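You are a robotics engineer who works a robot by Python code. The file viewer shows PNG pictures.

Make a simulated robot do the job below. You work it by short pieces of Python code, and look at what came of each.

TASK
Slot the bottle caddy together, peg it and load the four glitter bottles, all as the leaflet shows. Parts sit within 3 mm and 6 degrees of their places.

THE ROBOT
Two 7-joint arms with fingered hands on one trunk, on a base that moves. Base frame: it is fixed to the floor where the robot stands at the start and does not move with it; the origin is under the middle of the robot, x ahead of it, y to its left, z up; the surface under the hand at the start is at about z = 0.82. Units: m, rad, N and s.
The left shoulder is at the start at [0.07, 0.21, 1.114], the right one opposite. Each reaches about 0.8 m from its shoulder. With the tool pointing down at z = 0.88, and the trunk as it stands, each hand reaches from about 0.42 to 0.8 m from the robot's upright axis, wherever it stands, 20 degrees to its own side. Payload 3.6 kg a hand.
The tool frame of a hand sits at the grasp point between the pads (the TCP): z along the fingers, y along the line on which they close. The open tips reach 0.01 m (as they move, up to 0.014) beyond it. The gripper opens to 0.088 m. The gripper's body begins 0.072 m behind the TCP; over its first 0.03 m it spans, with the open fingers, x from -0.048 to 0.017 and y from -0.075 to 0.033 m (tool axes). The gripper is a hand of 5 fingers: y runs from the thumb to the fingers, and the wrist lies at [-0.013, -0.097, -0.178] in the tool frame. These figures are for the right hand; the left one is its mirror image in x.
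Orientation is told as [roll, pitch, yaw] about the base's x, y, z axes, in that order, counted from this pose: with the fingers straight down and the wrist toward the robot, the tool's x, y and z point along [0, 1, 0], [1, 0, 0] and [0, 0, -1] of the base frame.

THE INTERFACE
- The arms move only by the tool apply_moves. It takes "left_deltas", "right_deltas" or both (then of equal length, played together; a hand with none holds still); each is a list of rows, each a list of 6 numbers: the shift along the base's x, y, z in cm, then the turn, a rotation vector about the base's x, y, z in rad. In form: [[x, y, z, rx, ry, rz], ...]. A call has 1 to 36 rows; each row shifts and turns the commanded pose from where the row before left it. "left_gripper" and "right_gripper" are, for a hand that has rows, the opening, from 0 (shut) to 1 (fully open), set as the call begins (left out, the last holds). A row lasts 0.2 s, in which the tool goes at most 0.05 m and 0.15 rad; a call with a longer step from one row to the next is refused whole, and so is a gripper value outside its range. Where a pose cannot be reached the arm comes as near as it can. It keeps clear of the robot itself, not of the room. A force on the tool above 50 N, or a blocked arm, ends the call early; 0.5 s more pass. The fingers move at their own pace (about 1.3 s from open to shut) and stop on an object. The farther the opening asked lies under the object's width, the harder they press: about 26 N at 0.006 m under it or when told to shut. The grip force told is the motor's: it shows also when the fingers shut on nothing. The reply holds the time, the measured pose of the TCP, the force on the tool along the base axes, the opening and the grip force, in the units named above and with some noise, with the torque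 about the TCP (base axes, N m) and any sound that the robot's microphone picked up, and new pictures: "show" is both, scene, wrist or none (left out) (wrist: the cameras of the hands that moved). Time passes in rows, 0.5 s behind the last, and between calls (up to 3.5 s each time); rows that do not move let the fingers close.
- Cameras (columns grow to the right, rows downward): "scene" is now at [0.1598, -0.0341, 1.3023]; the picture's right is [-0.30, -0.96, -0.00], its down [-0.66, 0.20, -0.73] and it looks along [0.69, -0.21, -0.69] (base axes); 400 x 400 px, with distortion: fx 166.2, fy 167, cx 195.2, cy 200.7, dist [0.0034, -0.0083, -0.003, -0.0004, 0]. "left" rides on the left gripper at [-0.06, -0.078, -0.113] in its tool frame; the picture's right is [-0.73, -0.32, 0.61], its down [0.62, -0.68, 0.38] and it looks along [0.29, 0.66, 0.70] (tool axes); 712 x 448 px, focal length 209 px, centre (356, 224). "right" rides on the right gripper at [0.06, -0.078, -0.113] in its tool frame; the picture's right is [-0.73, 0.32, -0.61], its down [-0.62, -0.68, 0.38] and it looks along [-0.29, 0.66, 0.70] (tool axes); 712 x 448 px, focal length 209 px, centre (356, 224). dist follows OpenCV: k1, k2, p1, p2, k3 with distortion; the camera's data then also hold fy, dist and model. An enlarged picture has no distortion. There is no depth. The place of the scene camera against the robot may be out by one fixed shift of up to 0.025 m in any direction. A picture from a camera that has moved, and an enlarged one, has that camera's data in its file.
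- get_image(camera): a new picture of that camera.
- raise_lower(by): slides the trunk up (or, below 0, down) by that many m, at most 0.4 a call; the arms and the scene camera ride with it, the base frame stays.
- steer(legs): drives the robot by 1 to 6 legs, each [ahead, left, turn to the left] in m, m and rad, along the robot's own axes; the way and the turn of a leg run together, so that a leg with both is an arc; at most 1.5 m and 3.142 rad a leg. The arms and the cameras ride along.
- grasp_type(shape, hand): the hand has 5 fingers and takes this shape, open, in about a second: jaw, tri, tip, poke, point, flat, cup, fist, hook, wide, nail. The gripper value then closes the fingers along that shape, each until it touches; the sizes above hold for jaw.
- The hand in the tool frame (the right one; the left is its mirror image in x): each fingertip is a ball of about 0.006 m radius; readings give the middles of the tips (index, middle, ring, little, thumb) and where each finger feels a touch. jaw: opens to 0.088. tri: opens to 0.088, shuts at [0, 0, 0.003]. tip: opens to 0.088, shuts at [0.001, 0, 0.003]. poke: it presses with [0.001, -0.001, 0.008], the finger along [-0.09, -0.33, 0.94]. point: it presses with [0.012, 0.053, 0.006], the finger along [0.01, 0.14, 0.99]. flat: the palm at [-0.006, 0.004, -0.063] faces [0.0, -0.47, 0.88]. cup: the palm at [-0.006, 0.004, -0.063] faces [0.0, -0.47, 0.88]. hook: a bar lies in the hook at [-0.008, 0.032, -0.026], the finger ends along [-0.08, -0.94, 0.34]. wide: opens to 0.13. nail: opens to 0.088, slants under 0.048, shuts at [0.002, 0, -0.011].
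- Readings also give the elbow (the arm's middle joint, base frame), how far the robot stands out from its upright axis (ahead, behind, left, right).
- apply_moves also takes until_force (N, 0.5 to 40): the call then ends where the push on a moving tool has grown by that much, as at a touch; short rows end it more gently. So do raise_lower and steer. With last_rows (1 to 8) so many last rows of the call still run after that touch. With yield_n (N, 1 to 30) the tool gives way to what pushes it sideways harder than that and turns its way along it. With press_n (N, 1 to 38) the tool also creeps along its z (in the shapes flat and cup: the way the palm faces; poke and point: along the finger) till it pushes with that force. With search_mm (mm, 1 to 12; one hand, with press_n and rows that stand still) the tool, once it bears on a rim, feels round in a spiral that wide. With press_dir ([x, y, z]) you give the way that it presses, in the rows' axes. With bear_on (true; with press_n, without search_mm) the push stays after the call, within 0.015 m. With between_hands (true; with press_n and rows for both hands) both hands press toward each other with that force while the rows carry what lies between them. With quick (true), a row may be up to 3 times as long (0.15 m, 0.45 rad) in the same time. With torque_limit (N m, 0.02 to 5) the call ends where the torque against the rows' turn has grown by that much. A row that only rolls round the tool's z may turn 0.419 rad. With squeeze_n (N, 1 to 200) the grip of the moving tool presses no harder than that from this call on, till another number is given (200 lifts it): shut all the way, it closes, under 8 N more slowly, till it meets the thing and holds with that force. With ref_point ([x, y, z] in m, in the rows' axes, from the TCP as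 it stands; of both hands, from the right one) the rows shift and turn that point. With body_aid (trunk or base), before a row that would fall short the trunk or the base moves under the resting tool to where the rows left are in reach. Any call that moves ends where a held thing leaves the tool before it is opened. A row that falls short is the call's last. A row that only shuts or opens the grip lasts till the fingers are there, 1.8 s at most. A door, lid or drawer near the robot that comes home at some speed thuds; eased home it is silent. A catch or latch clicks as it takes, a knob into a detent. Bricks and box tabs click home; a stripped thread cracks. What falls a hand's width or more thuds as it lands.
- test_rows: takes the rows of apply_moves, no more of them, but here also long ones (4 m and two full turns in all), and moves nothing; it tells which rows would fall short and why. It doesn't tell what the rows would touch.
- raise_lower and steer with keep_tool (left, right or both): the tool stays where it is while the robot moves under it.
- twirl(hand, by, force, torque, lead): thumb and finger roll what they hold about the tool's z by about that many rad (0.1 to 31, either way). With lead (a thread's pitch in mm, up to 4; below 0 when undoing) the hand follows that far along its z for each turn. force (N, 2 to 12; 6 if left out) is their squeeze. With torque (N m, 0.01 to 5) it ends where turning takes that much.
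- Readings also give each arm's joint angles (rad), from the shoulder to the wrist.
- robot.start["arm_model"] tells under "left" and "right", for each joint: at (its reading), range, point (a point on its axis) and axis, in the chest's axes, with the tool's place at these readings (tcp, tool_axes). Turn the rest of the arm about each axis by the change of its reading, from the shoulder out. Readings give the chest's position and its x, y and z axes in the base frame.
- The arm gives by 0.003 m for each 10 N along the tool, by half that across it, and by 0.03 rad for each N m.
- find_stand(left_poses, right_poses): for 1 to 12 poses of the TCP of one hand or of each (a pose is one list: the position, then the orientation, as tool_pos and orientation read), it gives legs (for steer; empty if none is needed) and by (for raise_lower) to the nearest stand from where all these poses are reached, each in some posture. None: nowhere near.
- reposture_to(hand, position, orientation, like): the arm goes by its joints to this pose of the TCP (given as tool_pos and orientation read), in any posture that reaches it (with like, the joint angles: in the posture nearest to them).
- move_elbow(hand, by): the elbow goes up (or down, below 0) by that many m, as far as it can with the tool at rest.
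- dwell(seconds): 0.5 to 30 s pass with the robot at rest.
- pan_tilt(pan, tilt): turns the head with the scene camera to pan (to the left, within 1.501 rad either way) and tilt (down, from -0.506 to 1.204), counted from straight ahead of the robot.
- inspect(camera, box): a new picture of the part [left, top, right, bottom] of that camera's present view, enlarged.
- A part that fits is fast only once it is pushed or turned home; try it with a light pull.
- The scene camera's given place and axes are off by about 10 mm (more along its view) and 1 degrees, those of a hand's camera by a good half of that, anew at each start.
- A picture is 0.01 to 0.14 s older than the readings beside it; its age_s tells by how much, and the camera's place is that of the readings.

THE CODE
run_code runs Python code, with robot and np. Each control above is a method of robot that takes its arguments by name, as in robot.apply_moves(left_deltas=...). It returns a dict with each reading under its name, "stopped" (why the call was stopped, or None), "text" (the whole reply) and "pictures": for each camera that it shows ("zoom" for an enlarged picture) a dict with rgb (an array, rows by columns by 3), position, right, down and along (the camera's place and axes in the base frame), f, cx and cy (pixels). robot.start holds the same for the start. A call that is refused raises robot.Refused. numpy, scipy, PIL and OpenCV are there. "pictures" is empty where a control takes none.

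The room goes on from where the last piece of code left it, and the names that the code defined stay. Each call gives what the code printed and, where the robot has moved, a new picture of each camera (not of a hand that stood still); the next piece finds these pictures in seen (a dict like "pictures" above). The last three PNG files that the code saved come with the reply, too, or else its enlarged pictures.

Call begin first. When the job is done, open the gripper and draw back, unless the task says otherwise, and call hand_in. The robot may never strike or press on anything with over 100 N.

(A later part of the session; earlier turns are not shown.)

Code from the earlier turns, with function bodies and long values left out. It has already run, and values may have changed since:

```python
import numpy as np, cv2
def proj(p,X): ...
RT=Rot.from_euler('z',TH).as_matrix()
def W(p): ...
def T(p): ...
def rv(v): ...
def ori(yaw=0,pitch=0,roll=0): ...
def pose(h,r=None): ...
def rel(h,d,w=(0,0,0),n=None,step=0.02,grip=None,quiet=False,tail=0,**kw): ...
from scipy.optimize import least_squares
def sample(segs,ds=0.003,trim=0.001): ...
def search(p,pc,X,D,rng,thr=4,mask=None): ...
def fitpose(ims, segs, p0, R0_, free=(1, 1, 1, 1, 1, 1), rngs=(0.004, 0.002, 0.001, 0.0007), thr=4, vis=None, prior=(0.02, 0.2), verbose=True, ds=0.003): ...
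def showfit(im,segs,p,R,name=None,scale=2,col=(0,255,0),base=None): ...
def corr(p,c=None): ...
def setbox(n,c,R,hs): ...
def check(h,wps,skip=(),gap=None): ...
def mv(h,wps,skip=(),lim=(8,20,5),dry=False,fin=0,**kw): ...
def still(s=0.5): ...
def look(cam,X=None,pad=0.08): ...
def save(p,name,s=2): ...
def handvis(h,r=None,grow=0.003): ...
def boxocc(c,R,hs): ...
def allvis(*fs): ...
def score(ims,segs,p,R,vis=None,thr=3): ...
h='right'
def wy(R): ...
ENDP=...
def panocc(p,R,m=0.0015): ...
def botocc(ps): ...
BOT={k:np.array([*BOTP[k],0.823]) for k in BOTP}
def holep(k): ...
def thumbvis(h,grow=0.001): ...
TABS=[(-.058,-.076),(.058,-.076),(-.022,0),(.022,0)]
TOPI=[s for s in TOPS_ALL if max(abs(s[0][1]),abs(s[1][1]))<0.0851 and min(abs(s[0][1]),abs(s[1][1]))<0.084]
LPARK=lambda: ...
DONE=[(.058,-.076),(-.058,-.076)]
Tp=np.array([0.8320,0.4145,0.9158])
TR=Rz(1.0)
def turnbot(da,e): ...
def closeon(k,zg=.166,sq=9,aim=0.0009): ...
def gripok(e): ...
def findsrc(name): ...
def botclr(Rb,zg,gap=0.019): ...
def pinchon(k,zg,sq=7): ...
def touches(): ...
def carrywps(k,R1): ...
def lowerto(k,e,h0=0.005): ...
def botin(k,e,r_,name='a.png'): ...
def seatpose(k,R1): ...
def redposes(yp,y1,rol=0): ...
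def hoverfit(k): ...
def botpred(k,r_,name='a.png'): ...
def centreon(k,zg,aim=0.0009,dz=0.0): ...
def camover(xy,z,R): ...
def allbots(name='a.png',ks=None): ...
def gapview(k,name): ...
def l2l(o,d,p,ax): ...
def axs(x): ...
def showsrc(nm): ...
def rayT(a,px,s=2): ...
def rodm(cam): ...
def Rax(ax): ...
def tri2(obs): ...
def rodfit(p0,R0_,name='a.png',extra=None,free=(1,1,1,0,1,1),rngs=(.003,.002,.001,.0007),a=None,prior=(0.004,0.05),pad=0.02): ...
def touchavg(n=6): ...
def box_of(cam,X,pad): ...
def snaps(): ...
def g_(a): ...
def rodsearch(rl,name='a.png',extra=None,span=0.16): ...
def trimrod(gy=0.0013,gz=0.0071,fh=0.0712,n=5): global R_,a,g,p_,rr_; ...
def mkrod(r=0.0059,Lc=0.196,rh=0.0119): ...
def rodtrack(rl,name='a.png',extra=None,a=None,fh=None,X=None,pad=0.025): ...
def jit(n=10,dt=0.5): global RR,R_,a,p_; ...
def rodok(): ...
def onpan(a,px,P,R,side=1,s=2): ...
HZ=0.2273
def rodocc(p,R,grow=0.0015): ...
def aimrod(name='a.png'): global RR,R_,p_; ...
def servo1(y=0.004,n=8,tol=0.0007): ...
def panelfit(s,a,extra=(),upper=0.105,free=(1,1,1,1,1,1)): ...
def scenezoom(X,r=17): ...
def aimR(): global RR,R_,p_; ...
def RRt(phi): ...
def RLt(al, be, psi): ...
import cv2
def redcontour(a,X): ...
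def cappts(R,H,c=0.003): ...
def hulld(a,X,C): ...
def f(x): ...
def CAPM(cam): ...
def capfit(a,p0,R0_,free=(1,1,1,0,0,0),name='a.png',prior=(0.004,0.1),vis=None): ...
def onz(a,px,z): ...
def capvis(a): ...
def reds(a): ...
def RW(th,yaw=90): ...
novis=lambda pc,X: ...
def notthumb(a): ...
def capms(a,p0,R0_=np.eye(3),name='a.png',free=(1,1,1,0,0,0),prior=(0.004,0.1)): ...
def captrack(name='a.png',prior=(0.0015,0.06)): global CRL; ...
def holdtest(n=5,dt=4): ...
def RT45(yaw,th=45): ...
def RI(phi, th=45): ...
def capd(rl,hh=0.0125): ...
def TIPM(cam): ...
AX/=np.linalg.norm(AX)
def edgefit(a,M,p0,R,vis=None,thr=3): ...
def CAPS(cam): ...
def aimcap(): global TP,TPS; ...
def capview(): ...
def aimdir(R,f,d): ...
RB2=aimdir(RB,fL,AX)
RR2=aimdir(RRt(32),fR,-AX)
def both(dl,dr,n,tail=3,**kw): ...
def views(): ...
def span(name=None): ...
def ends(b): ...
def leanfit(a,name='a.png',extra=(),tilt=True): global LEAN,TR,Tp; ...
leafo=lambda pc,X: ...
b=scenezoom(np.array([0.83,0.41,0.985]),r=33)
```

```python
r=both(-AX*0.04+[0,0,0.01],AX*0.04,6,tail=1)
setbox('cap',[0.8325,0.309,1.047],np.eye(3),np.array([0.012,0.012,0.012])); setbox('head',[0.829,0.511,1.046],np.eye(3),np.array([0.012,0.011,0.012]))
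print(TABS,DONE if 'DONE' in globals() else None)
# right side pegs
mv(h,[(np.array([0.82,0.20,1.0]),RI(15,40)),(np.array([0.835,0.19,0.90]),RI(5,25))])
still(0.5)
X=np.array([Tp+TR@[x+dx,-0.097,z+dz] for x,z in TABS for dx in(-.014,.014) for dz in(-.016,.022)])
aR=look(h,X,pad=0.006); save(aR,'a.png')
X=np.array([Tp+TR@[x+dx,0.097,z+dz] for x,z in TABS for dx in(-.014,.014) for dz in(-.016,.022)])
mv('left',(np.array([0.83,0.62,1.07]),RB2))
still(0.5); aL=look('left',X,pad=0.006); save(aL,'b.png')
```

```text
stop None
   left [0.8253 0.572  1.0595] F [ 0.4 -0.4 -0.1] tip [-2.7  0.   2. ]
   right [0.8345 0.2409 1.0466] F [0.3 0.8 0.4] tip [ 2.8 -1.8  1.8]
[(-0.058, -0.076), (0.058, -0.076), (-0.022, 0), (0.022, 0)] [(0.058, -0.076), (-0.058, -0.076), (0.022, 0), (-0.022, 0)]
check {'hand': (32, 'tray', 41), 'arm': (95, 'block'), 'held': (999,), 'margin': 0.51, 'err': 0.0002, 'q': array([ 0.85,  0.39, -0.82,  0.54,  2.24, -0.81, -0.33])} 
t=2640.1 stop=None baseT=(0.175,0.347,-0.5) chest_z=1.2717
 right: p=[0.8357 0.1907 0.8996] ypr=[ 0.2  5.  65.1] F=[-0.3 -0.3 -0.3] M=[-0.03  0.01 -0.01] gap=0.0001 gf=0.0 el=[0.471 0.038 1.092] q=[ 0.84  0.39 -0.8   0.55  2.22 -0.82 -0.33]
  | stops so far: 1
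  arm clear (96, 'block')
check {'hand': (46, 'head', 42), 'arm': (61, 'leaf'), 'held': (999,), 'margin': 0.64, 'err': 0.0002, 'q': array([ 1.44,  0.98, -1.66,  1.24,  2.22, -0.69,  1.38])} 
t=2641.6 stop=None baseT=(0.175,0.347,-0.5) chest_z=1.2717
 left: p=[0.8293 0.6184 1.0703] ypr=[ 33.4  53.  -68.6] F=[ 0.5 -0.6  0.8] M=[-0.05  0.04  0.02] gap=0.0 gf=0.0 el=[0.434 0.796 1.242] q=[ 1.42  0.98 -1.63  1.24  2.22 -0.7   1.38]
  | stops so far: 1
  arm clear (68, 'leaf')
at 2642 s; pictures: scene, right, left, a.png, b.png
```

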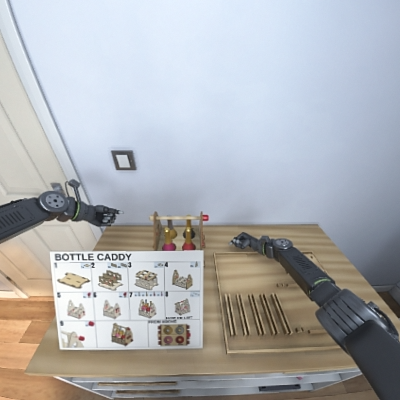

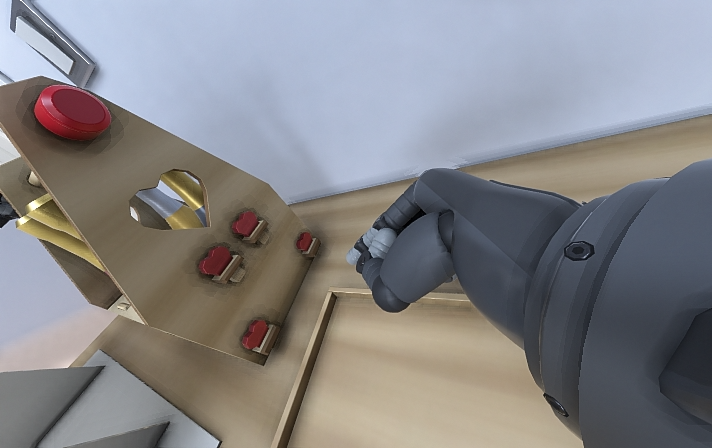

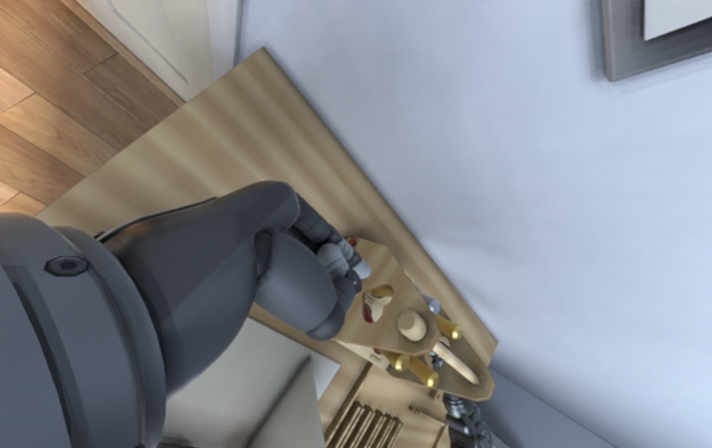

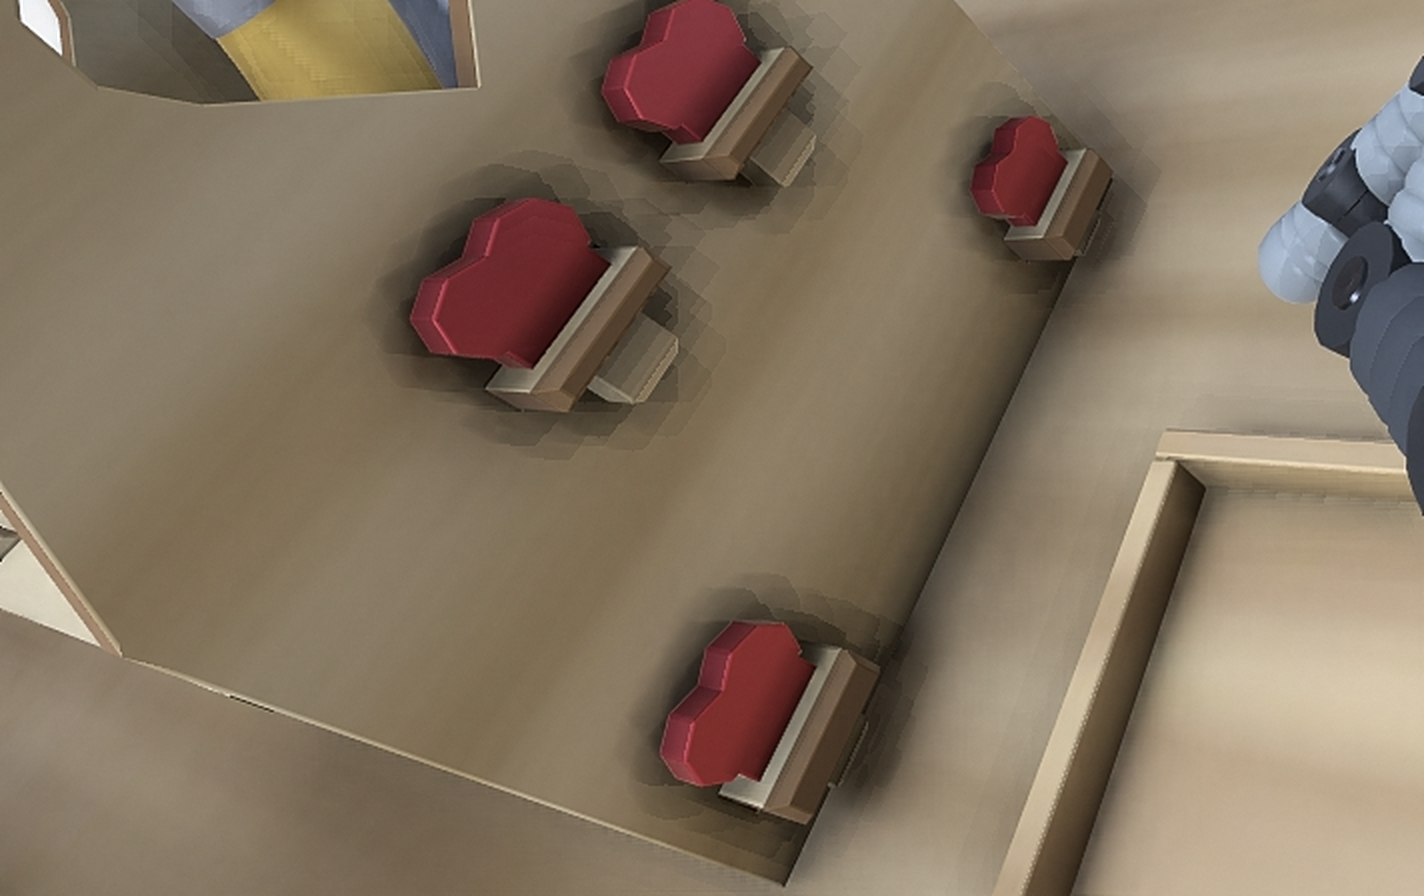

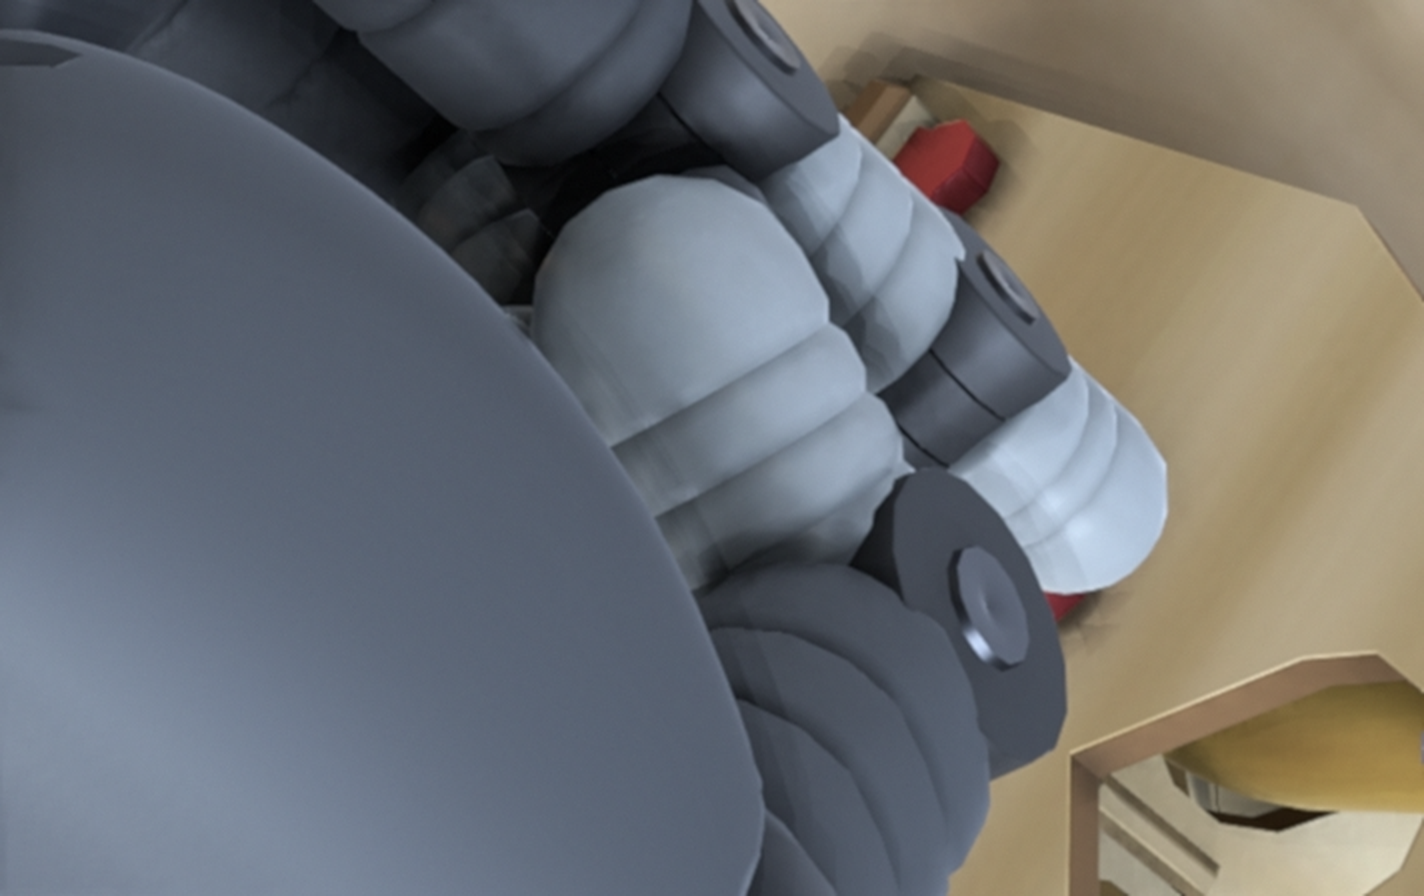

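```python
cpos=np.array([-0.06,-0.078,-0.113]); cr=np.array([-0.73,-0.32,0.61]); cd=np.array([0.62,-0.68,0.38]); ca=np.array([0.29,0.66,0.70])
PG=np.array([Tp+TR@[x,0.097,z+0.005] for x,z in TABS]); out=[]
for al in(0,15):
 for be in(45,60,75):
  for psi in(0,15,30):
   for p in([0.83,0.62,1.04],[0.86,0.62,1.02],[0.86,0.66,1.02],[0.83,0.66,1.05]):
    R=RLt(al,be,psi); Y=(PG-p)@R-cpos; px=356+209*(Y@cr)/(Y@ca); py=224+209*(Y@cd)/(Y@ca)
    if px.min()>385 and px.max()<690 and py.min()>20 and py.max()<430:
        c=check('left',[(np.array(p),R)])
        if c['hand'][0]>30 and c['arm'][0]>45 and c['err']<0.001 and c['margin']>0.1:
            cam=p+R@cpos; out.append((round((cam[1]-0.5)/(cam[2]-0.88),2),al,be,psi,p,c['hand'],c['arm']))
out.sort(key=lambda t:-t[0]); print(out[:5])
_,al,be,psi,p,_,_=out[0]
mv('left',(np.array(p),RLt(al,be,psi)))
still(0.5); aL=look('left',X,pad=0.006); save(aL,'b.png')
```

```text
[(np.float64(0.68), 0, 45, 0, [0.83, 0.66, 1.05], (77, 'leaf', 2), (63, 'leaf')), (np.float64(0.67), 0, 45, 15, [0.86, 0.66, 1.02], (78, 'leaf', 2), (53, 'leaf')), (np.float64(0.62), 0, 45, 30, [0.86, 0.66, 1.02], (80, 'leaf', 2), (69, 'leaf')), (np.float64(0.61), 0, 45, 15, [0.83, 0.66, 1.05], (78, 'leaf', 2), (69, 'leaf')), (np.float64(0.61), 0, 60, 0, [0.86, 0.66, 1.02], (79, 'leaf', 2), (62, 'leaf'))]
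check {'hand': (77, 'leaf', 2), 'arm': (63, 'leaf'), 'held': (999,), 'margin': 0.63, 'err': 0.0001, 'q': array([ 1.23,  0.93, -1.31,  1.02,  2.23, -0.79, -0.05])} 
t=2645.5 stop=None baseT=(0.175,0.347,-0.5) chest_z=1.2705
 left: p=[0.8305 0.6608 1.0504] ypr=[ -0.2  -0.6 -45.5] F=[-0.3  0.1  0.5] M=[ 0.04 -0.01  0.02] gap=0.0 gf=0.0 el=[0.44  0.785 1.209] q=[ 1.22  0.93 -1.31  1.02  2.25 -0.78 -0.07]
  | stops so far: 1
  arm clear (61, 'leaf')
at 2646 s; pictures: scene, left, b.png
```

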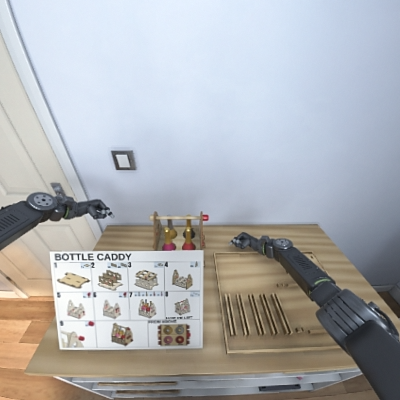

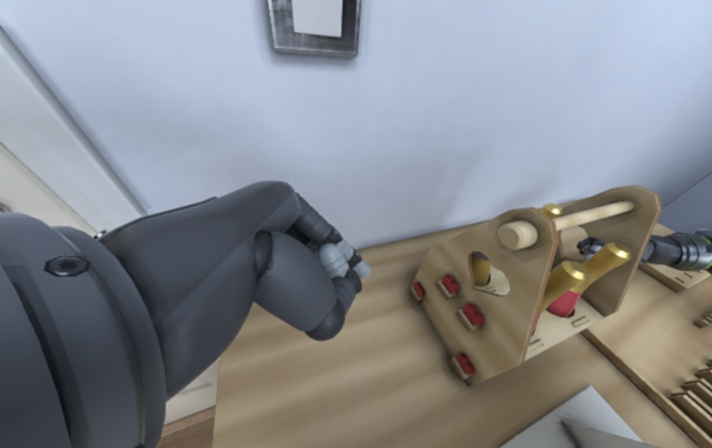

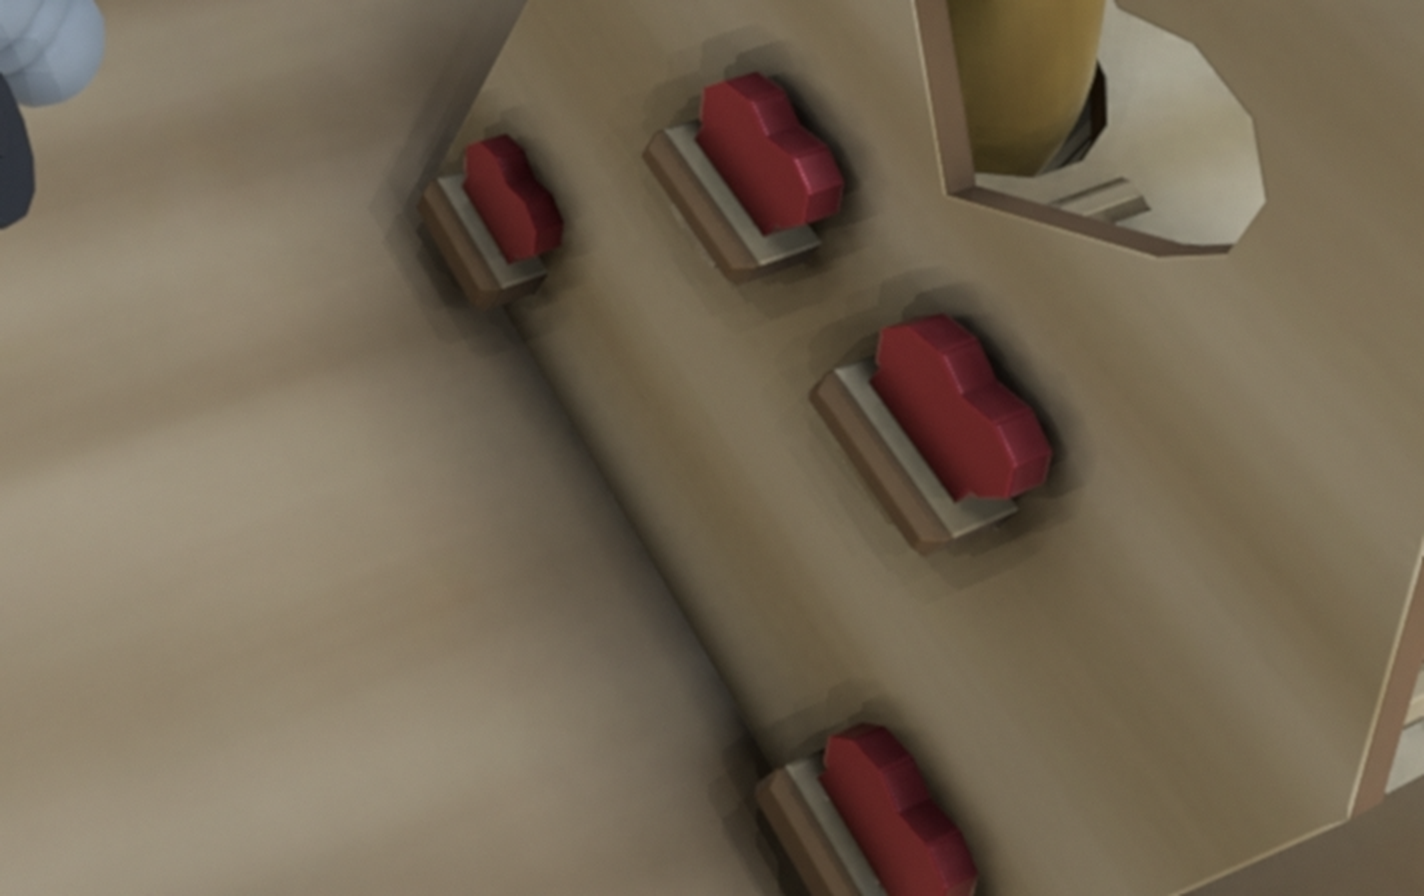

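```python
mv('left',[(np.array([0.78,0.68,1.15]),RLt(0,50,10)),(np.array([0.74,0.66,1.27]),RLt(10,55,10))])
mv('left',LPARK())
mv(h,[(np.array([0.82,0.18,1.0]),RI(10,45)),(np.array([0.82,0.22,1.13]),ori(0,0,0)),(np.array([0.865,0.315,1.13]),ori(0,0,0))])
still(0.6)
X=np.array([Tp+TR@[x,y,z] for x,y,z in[(-.08,.09,0),(.08,.09,0),(-.08,-.09,0),(.08,-.09,0),(0,.11,.15),(0,-.11,.15)]])
aT=look(h,X,pad=0.008) or look(h); save(aT,'c.png')
print(leanfit(aT,extra=(handvis(h),thumbvis(h))))
```

```text
check {'hand': (87, 'leaf', 2), 'arm': (70, 'leaf'), 'held': (999,), 'margin': 0.24, 'err': 0.0002, 'q': array([ 1.84,  1.22, -1.44,  1.67,  1.64, -1.17,  1.03])} 
t=2648.3 stop=None baseT=(0.175,0.347,-0.5) chest_z=1.2707
 left: p=[0.7404 0.6588 1.2678] ypr=[ 18.5   5.7 -34.4] F=[ 0.9  0.5 -0.1] M=[ 0.   -0.01  0.  ] gap=0.0 gf=0.1 el=[0.368 0.835 1.307] q=[ 1.84  1.22 -1.45  1.67  1.63 -1.16  1.04]
  | stops so far: 1
  arm clear (272, 'leaf')
check {'hand': (194, 'leaf', 35), 'arm': (279, 'leaf'), 'held': (999,), 'margin': 0.1, 'err': 0.0002, 'q': array([ 2.22,  1.3 , -1.31,  1.9 ,  0.97, -1.22,  0.58])} 
t=2651.1 stop=None baseT=(0.175,0.347,-0.5) chest_z=1.2697
 left: p=[0.6781 0.7424 1.5127] ypr=[ -0.6 -49.7  15. ] F=[ 0.5 -0.4  0.1] M=[-0.04 -0.02  0.01] gap=0.0 gf=0.1 el=[0.324 0.845 1.341] q=[ 2.2   1.3  -1.28  1.89  0.97 -1.23  0.57]
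  | stops so far: 1
  arm clear (353, 'leaf')
check {'hand': (41, 'tray', 41), 'arm': (109, 'block'), 'held': (999,), 'margin': 0.2, 'err': 0.0002, 'q': array([ 1.65,  0.2 , -1.59,  1.04,  1.14, -1.19,  0.93])} 
t=2654.9 stop=None baseT=(0.175,0.347,-0.5) chest_z=1.2696
 right: p=[0.8633 0.3147 1.129 ] ypr=[0.1 0.  0.1] F=[ 0.3 -0.1 -0.2] M=[-0.    0.01 -0.01] gap=0.0001 gf=0.1 el=[0.548 0.098 1.297] q=[ 1.66  0.21 -1.61  1.05  1.15 -1.18  0.94]
  | stops so far: 1
  arm clear (196, 'leaf')
 shelf (134, 136) [0.8318 0.4125 0.9154] [1.07 0.   0.  ]
  panel 1 (118, 226) offset at shelf [-0.  -1.6  1.7] at rod [ 0.3 -3.8  1.7]
  panel -1 (141, 230) offset at shelf [0.6 0.5 1.4] at rod [-0.3  0.2  1.4]
{1: np.float64(-3.7846234133591947), -1: np.float64(0.2036073911778763)}
at 2655 s; pictures: scene, right, left, c.png, a.png
```

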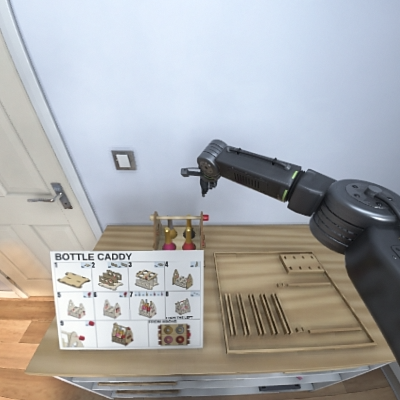

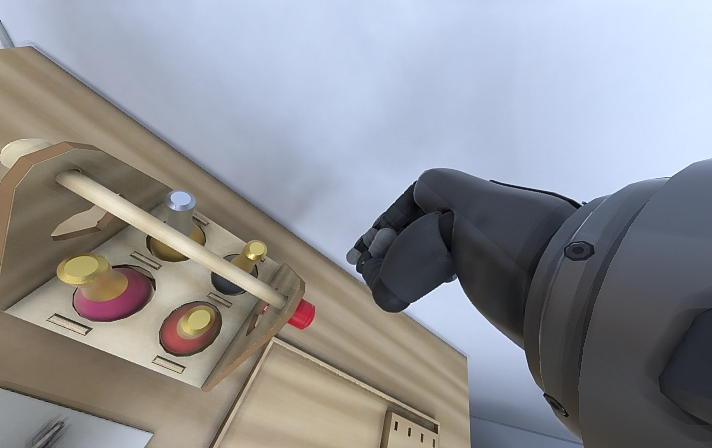

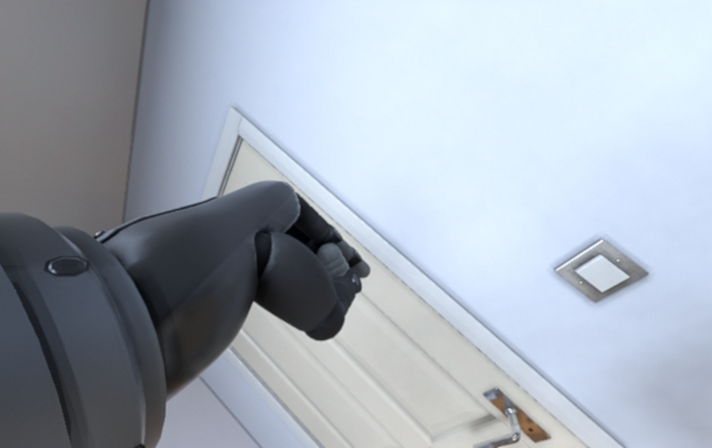

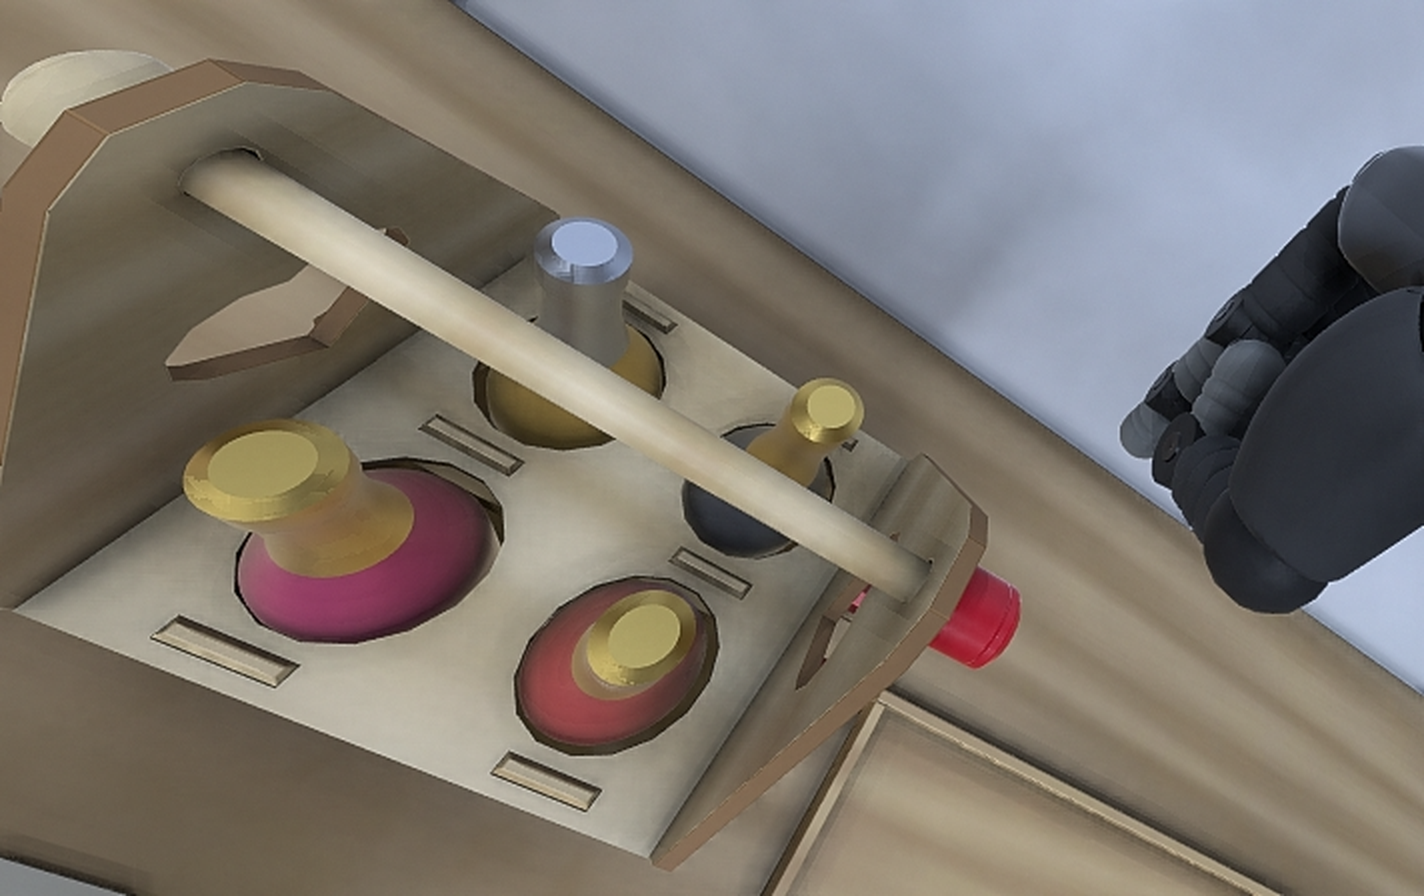

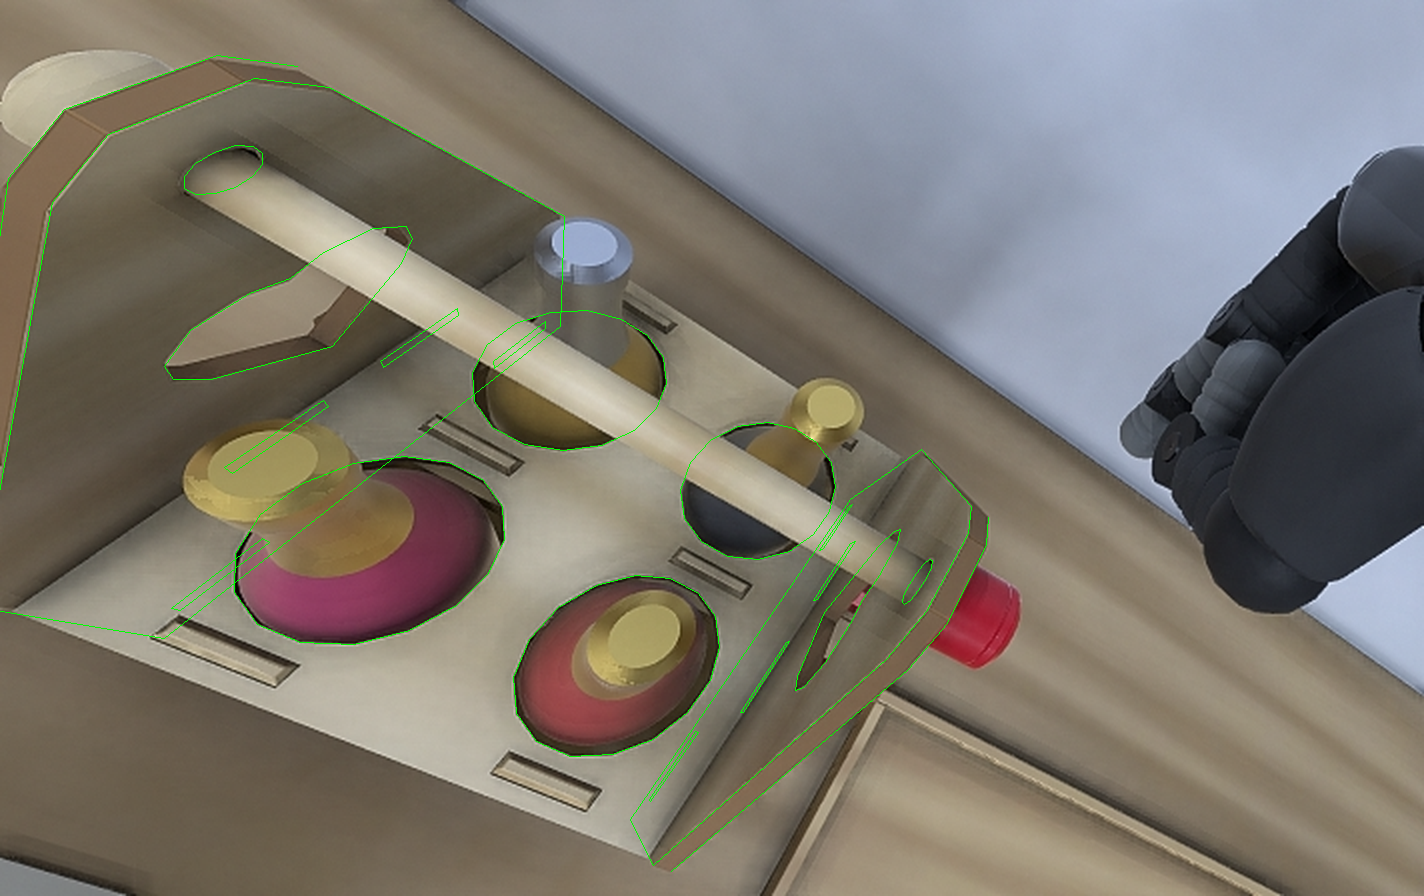

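```python
def jointfit(a,extra=(),name='a.png',x0=None):
    pc=corr(a); p0,R0_=LEAN; x=np.zeros(12) if x0 is None else x0.copy()
    def poses(x):
        p=p0+x[:3]; R=rv(x[3:6])@R0_; out=[(p,R)]
        for k,sd in enumerate((1,-1)):
            o,ln=x[6+2*k],x[7+2*k]; Rl=rv([-(ln-o)/(HZ-0.098),0,0])
            out.append((p+R@(np.array([x[10],sd*0.088+o,x[11]])+Rl@[0,0,-0.098]),R@Rl))
        return out
    for rng in(.003,.002,.0012,.0008,.0006):
        ps=poses(x); cs=[]; bo=botocc([ps[0][0]+ps[0][1]@(TR.T@(holep(j)-Tp)) for j in BOT])
        rodo=boxocc(ps[0][0]+[0,0,0.129],ps[0][1],[0.007,0.112,0.007])
        for i,(M,(p,R)) in enumerate(zip((TOPI,ENDP,ENDP),ps)):
            sg=M(R.T@(T(pc['position'])-p)) if callable(M) else M; Xl,Dl=sample(sg,0.001); X=p+Xl@R.T
            vis=allvis(bo,rodo,panocc(*ps[1]),panocc(*ps[2]),*extra) if i==0 else allvis(bo,rodo,lambda pc,X:X[:,2]>ps[0][0][2]+0.004,*extra)
            ok,q,n,sc=search(a,pc,X,Dl@R.T,rng,3,vis(pc,X)); cs.append((Xl[ok],q[ok],n[ok],sc[ok]))
        def f(x):
            e=[((proj(pc,(p+Xl@R.T)@RT.T)-q)*n).sum(1)*sc*1000 for (Xl,q,n,sc),(p,R) in zip(cs,poses(x))]
            return np.concatenate(e+[x[3:5]/0.005*0.3,x[10:]/0.0007*0.3])
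        s=least_squares(f,x,loss='cauchy',f_scale=max(rng*250,0.2),x_scale=np.array([1,1,1,10,10,10,1,1,1,1,1,1])*1e-3); x=s.x
    sd=np.sqrt(np.diag(np.linalg.pinv(s.jac.T@s.jac)))*0.3
    print(' shelf',(p0+x[:3]).round(4),'tilt',np.degrees(x[3:6]).round(2),'left shelf/rod',(x[6:8]*1000).round(1),'right',(x[8:10]*1000).round(1),'xz',(x[10:]*1000).round(1),'sd',(sd[6:10]*1000).round(2),'med',np.median(np.abs(s.fun)).round(2),[len(c[0]) for c in cs])
    im=None
    for M,(p,R) in zip((TOPI,ENDP,ENDP),poses(x)): im=showfit(a,M,p,R,name,base=im)
    return x
ex=(handvis(h),thumbvis(h))
x1=jointfit(aT,ex,'b.png',x0=np.array([0,0,.001,0,0,0,0,-.002,0,-.001,0,0]))
jointfit(b,(leafo,),'c.png',x0=np.array([-0.001,-0.0004,0,0,0,0,0,-.002,0,-.001,0,0]))
mv(h,(np.array([0.835,0.352,1.165]),ori(0,0,0)))
still(0.6); aT2=look(h,X,pad=0.008) or look(h)
x2=jointfit(aT2,(handvis(h),thumbvis(h)),'a.png',x0=x1)
```

```text
shelf [0.8318 0.4125 0.9155] tilt [-0.64  0.13 -0.02] left shelf/rod [-1.6 -5.4] right [ 0.7 -0.7] xz [-0.2  2.8] sd [0.1  0.14 0.06 0.13] med 0.08 [404, 365, 615]
 shelf [0.8307 0.4121 0.9154] tilt [-0.17  0.23 -0.05] left shelf/rod [-0.2 -2.9] right [ 0.1 -0.5] xz [-0.4 -0.3] sd [0.14 0.24 0.07 0.15] med 0.1 [231, 505, 507]
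check {'hand': (57, 'ER', 42), 'arm': (200, 'leaf'), 'held': (999,), 'margin': 0.13, 'err': 0.0001, 'q': array([ 1.73,  0.17, -1.59,  1.13,  1.17, -1.29,  1.02])} 
t=2656.4 stop=None baseT=(0.175,0.347,-0.5) chest_z=1.2677
 right: p=[0.8356 0.3514 1.1668] ypr=[ 0.1 -0.1  0.1] F=[0.6 0.5 0.6] M=[0.02 0.01 0.04] gap=0.0001 gf=0.0 el=[0.542 0.117 1.326] q=[ 1.77  0.16 -1.65  1.12  1.22 -1.25  1.04]
  | stops so far: 1
  arm clear (219, 'leaf')
 shelf [0.8304 0.4123 0.9153] tilt [0.03 0.1  0.08] left shelf/rod [-0.6 -3.2] right [0.9 0.3] xz [-0.4  1.5] sd [0.09 0.15 0.09 0.15] med 0.09 [375, 587, 565]
at 2657 s; pictures: scene, right, b.png, c.png, a.png
```

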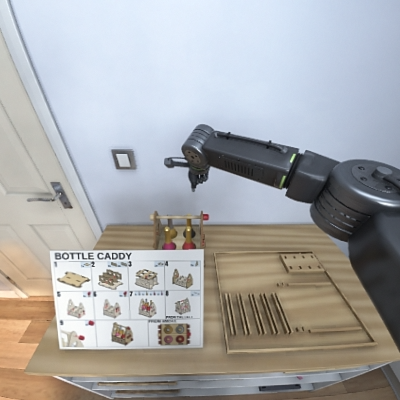

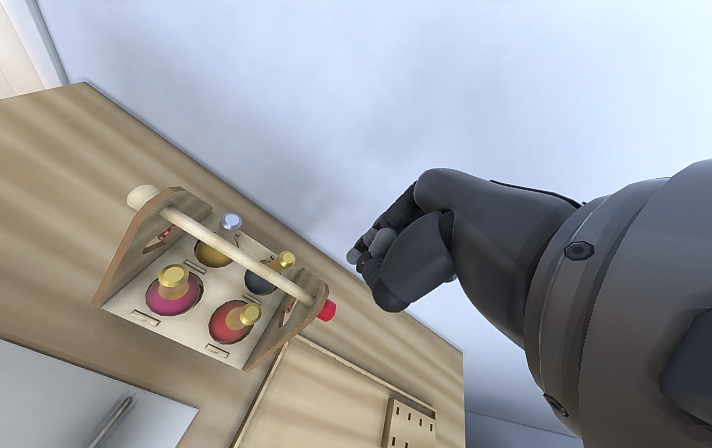

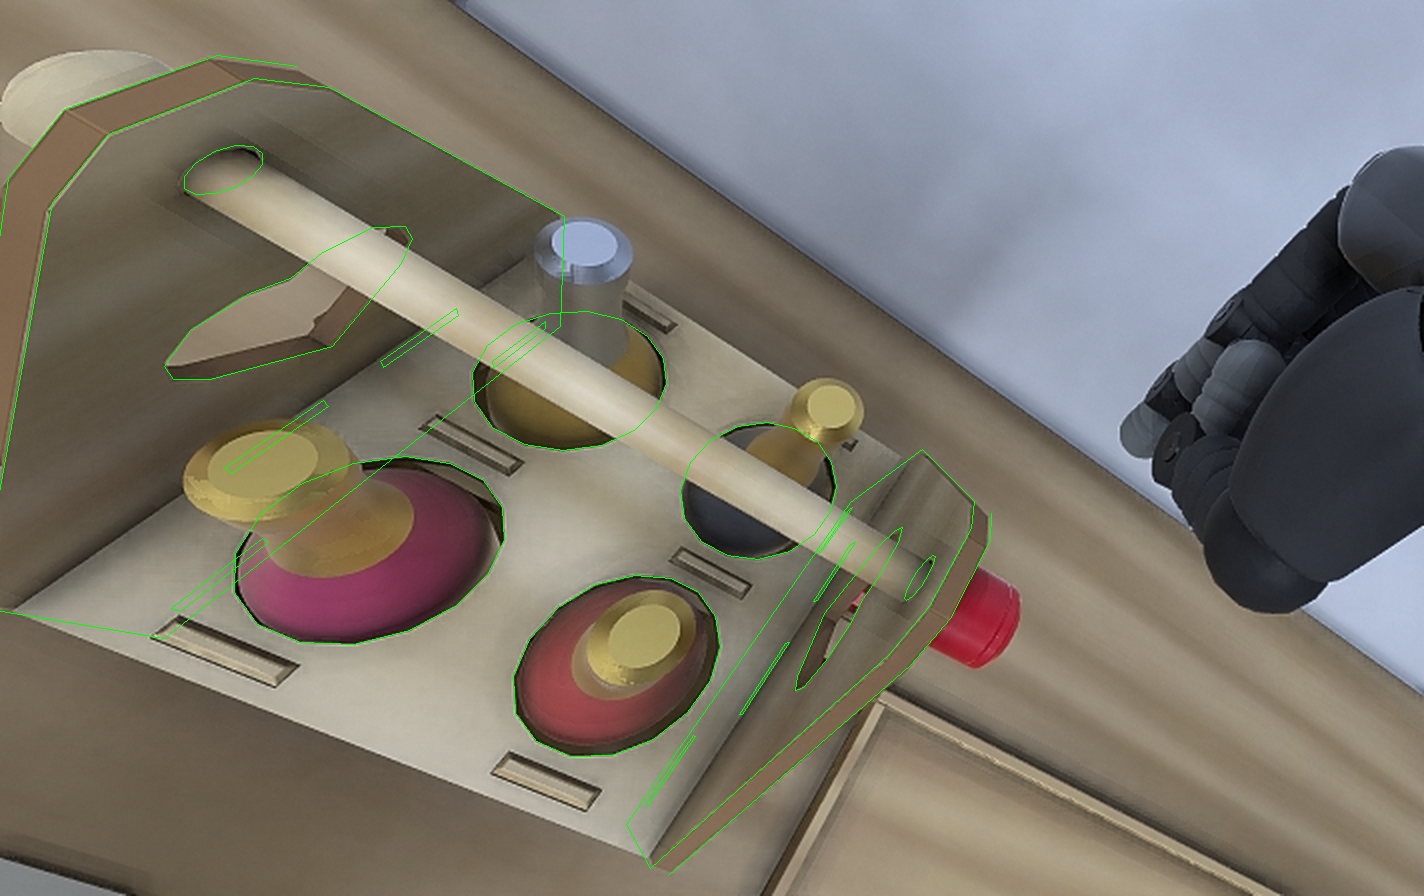

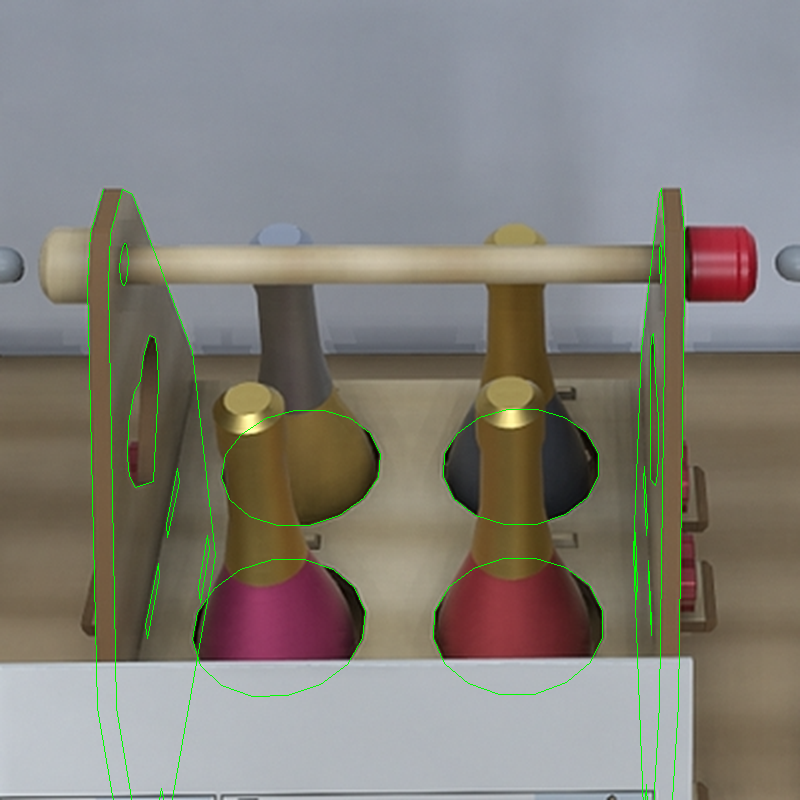

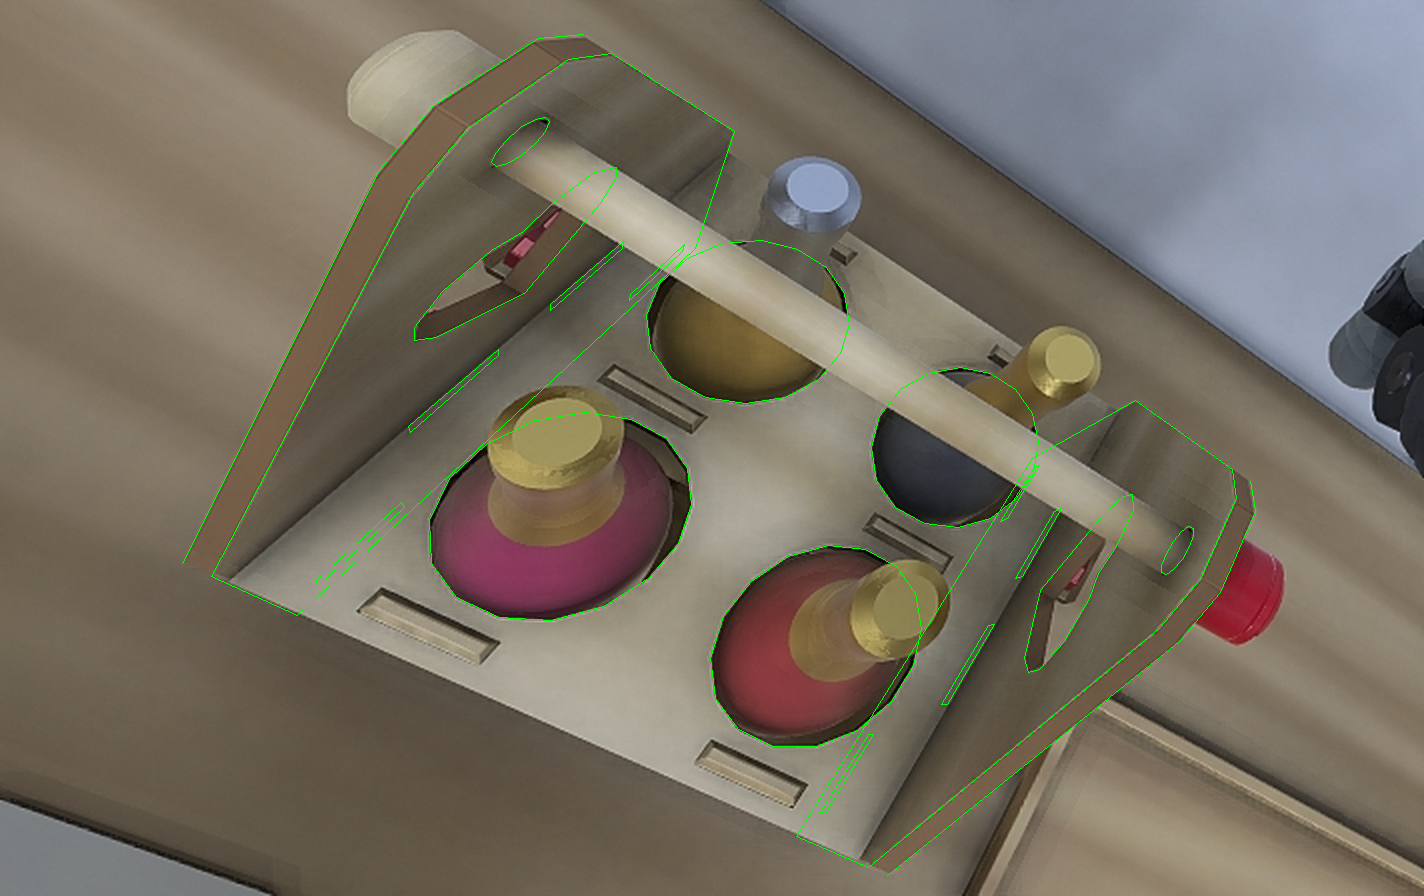

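```python
def rodpos(name=None):
    b=scenezoom(np.array([0.83,0.41,0.985]),r=35); x=jointfit(b,(leafo,),name or 'z.png',x0=np.array([-0.001,-0.0004,0,0,0,0,0,-.002,0,-.0005,0,0]))
    p=LEAN[0]+x[:3]; R=rv(x[3:6])@LEAN[1]; ys=np.arange(-0.125,0.125,0.0001); Xs=p+np.c_[0*ys,ys,0*ys+HZ-0.098]@R.T
    q=np.array(proj(corr(b),Xs@RT.T)).astype(np.float32); c=cv2.remap(b['rgb'],q[None,:,0],q[None,:,1],cv2.INTER_LINEAR)[0].astype(float)
    red=(c[:,0]-c[:,2])>25; idx=np.nonzero(red&(ys<-0.09))[0]; wood=(c[:,0]-c[:,2])>8; i2=np.nonzero(wood&(ys>0.09))[0]
    print('   cap end',round(ys[idx.min()]*1000,1),'head end',round(ys[i2.max()]*1000,1)); return b
rodpos()
mv(h,[(np.array([0.82,0.24,1.15]),ori(0,0,0)),(np.array([0.825,0.22,1.07]),RI(15,40)),(np.array([0.8325,0.262,1.046]),RR2)])
r=rel(h,np.array([0.8325,0.2835,1.0458])-pose(h)[0],n=8,tail=3,until_force=0.8)
b=rodpos(); save(b,'a.png'); print(touches())
```

```text
shelf [0.8305 0.4119 0.9156] tilt [-0.22  0.27 -0.06] left shelf/rod [-0.2 -3. ] right [ 0.1 -0.6] xz [-0.4 -0.3] sd [0.14 0.22 0.07 0.13] med 0.08 [225, 514, 507]
   cap end -116.1 head end 108.5
check {'hand': (21, 'cap', 42), 'arm': (159, 'leaf'), 'held': (999,), 'margin': 0.17, 'err': 0.0002, 'q': array([ 1.04,  0.74, -1.29,  1.5 ,  0.95, -0.28,  2.22])} 
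t=2661.6 stop=None baseT=(0.175,0.347,-0.5) chest_z=1.2718
 right: p=[0.8327 0.2607 1.0472] ypr=[-21.5  31.3  83.4] F=[-0.1  0.1  0.6] M=[-0.02  0.01 -0.01] gap=0.0001 gf=0.0 el=[ 0.461 -0.046  1.155] q=[ 1.05  0.74 -1.32  1.49  0.98 -0.27  2.2 ]
  | stops so far: 1
  arm clear (161, 'leaf')
t=2664.0 stop=None baseT=(0.175,0.347,-0.5) chest_z=1.2717
 right: p=[0.8329 0.2843 1.0446] ypr=[-21.5  31.3  83.4] F=[ 1.  -0.2  0.1] M=[-0.01 -0.01  0.01] gap=0.0001 gf=0.1 el=[ 0.463 -0.032  1.142] q=[ 1.    0.68 -1.25  1.49  0.87 -0.33  2.26]
  | left_mean force: [0.05, 0.37, 0.36]
  | right_mean force: [0.01, -0.3, 0.14]
  | stops so far: 1
 shelf [0.8304 0.412  0.9155] tilt [-0.11  0.26 -0.03] left shelf/rod [-0.3 -2.8] right [ 0.1 -0.3] xz [-0.8 -0. ] sd [0.12 0.19 0.07 0.14] med 0.08 [227, 514, 518]
   cap end -115.7 head end 108.7
[None, None, None, None, None]
at 2664 s; pictures: scene, right, z.png, a.png
```

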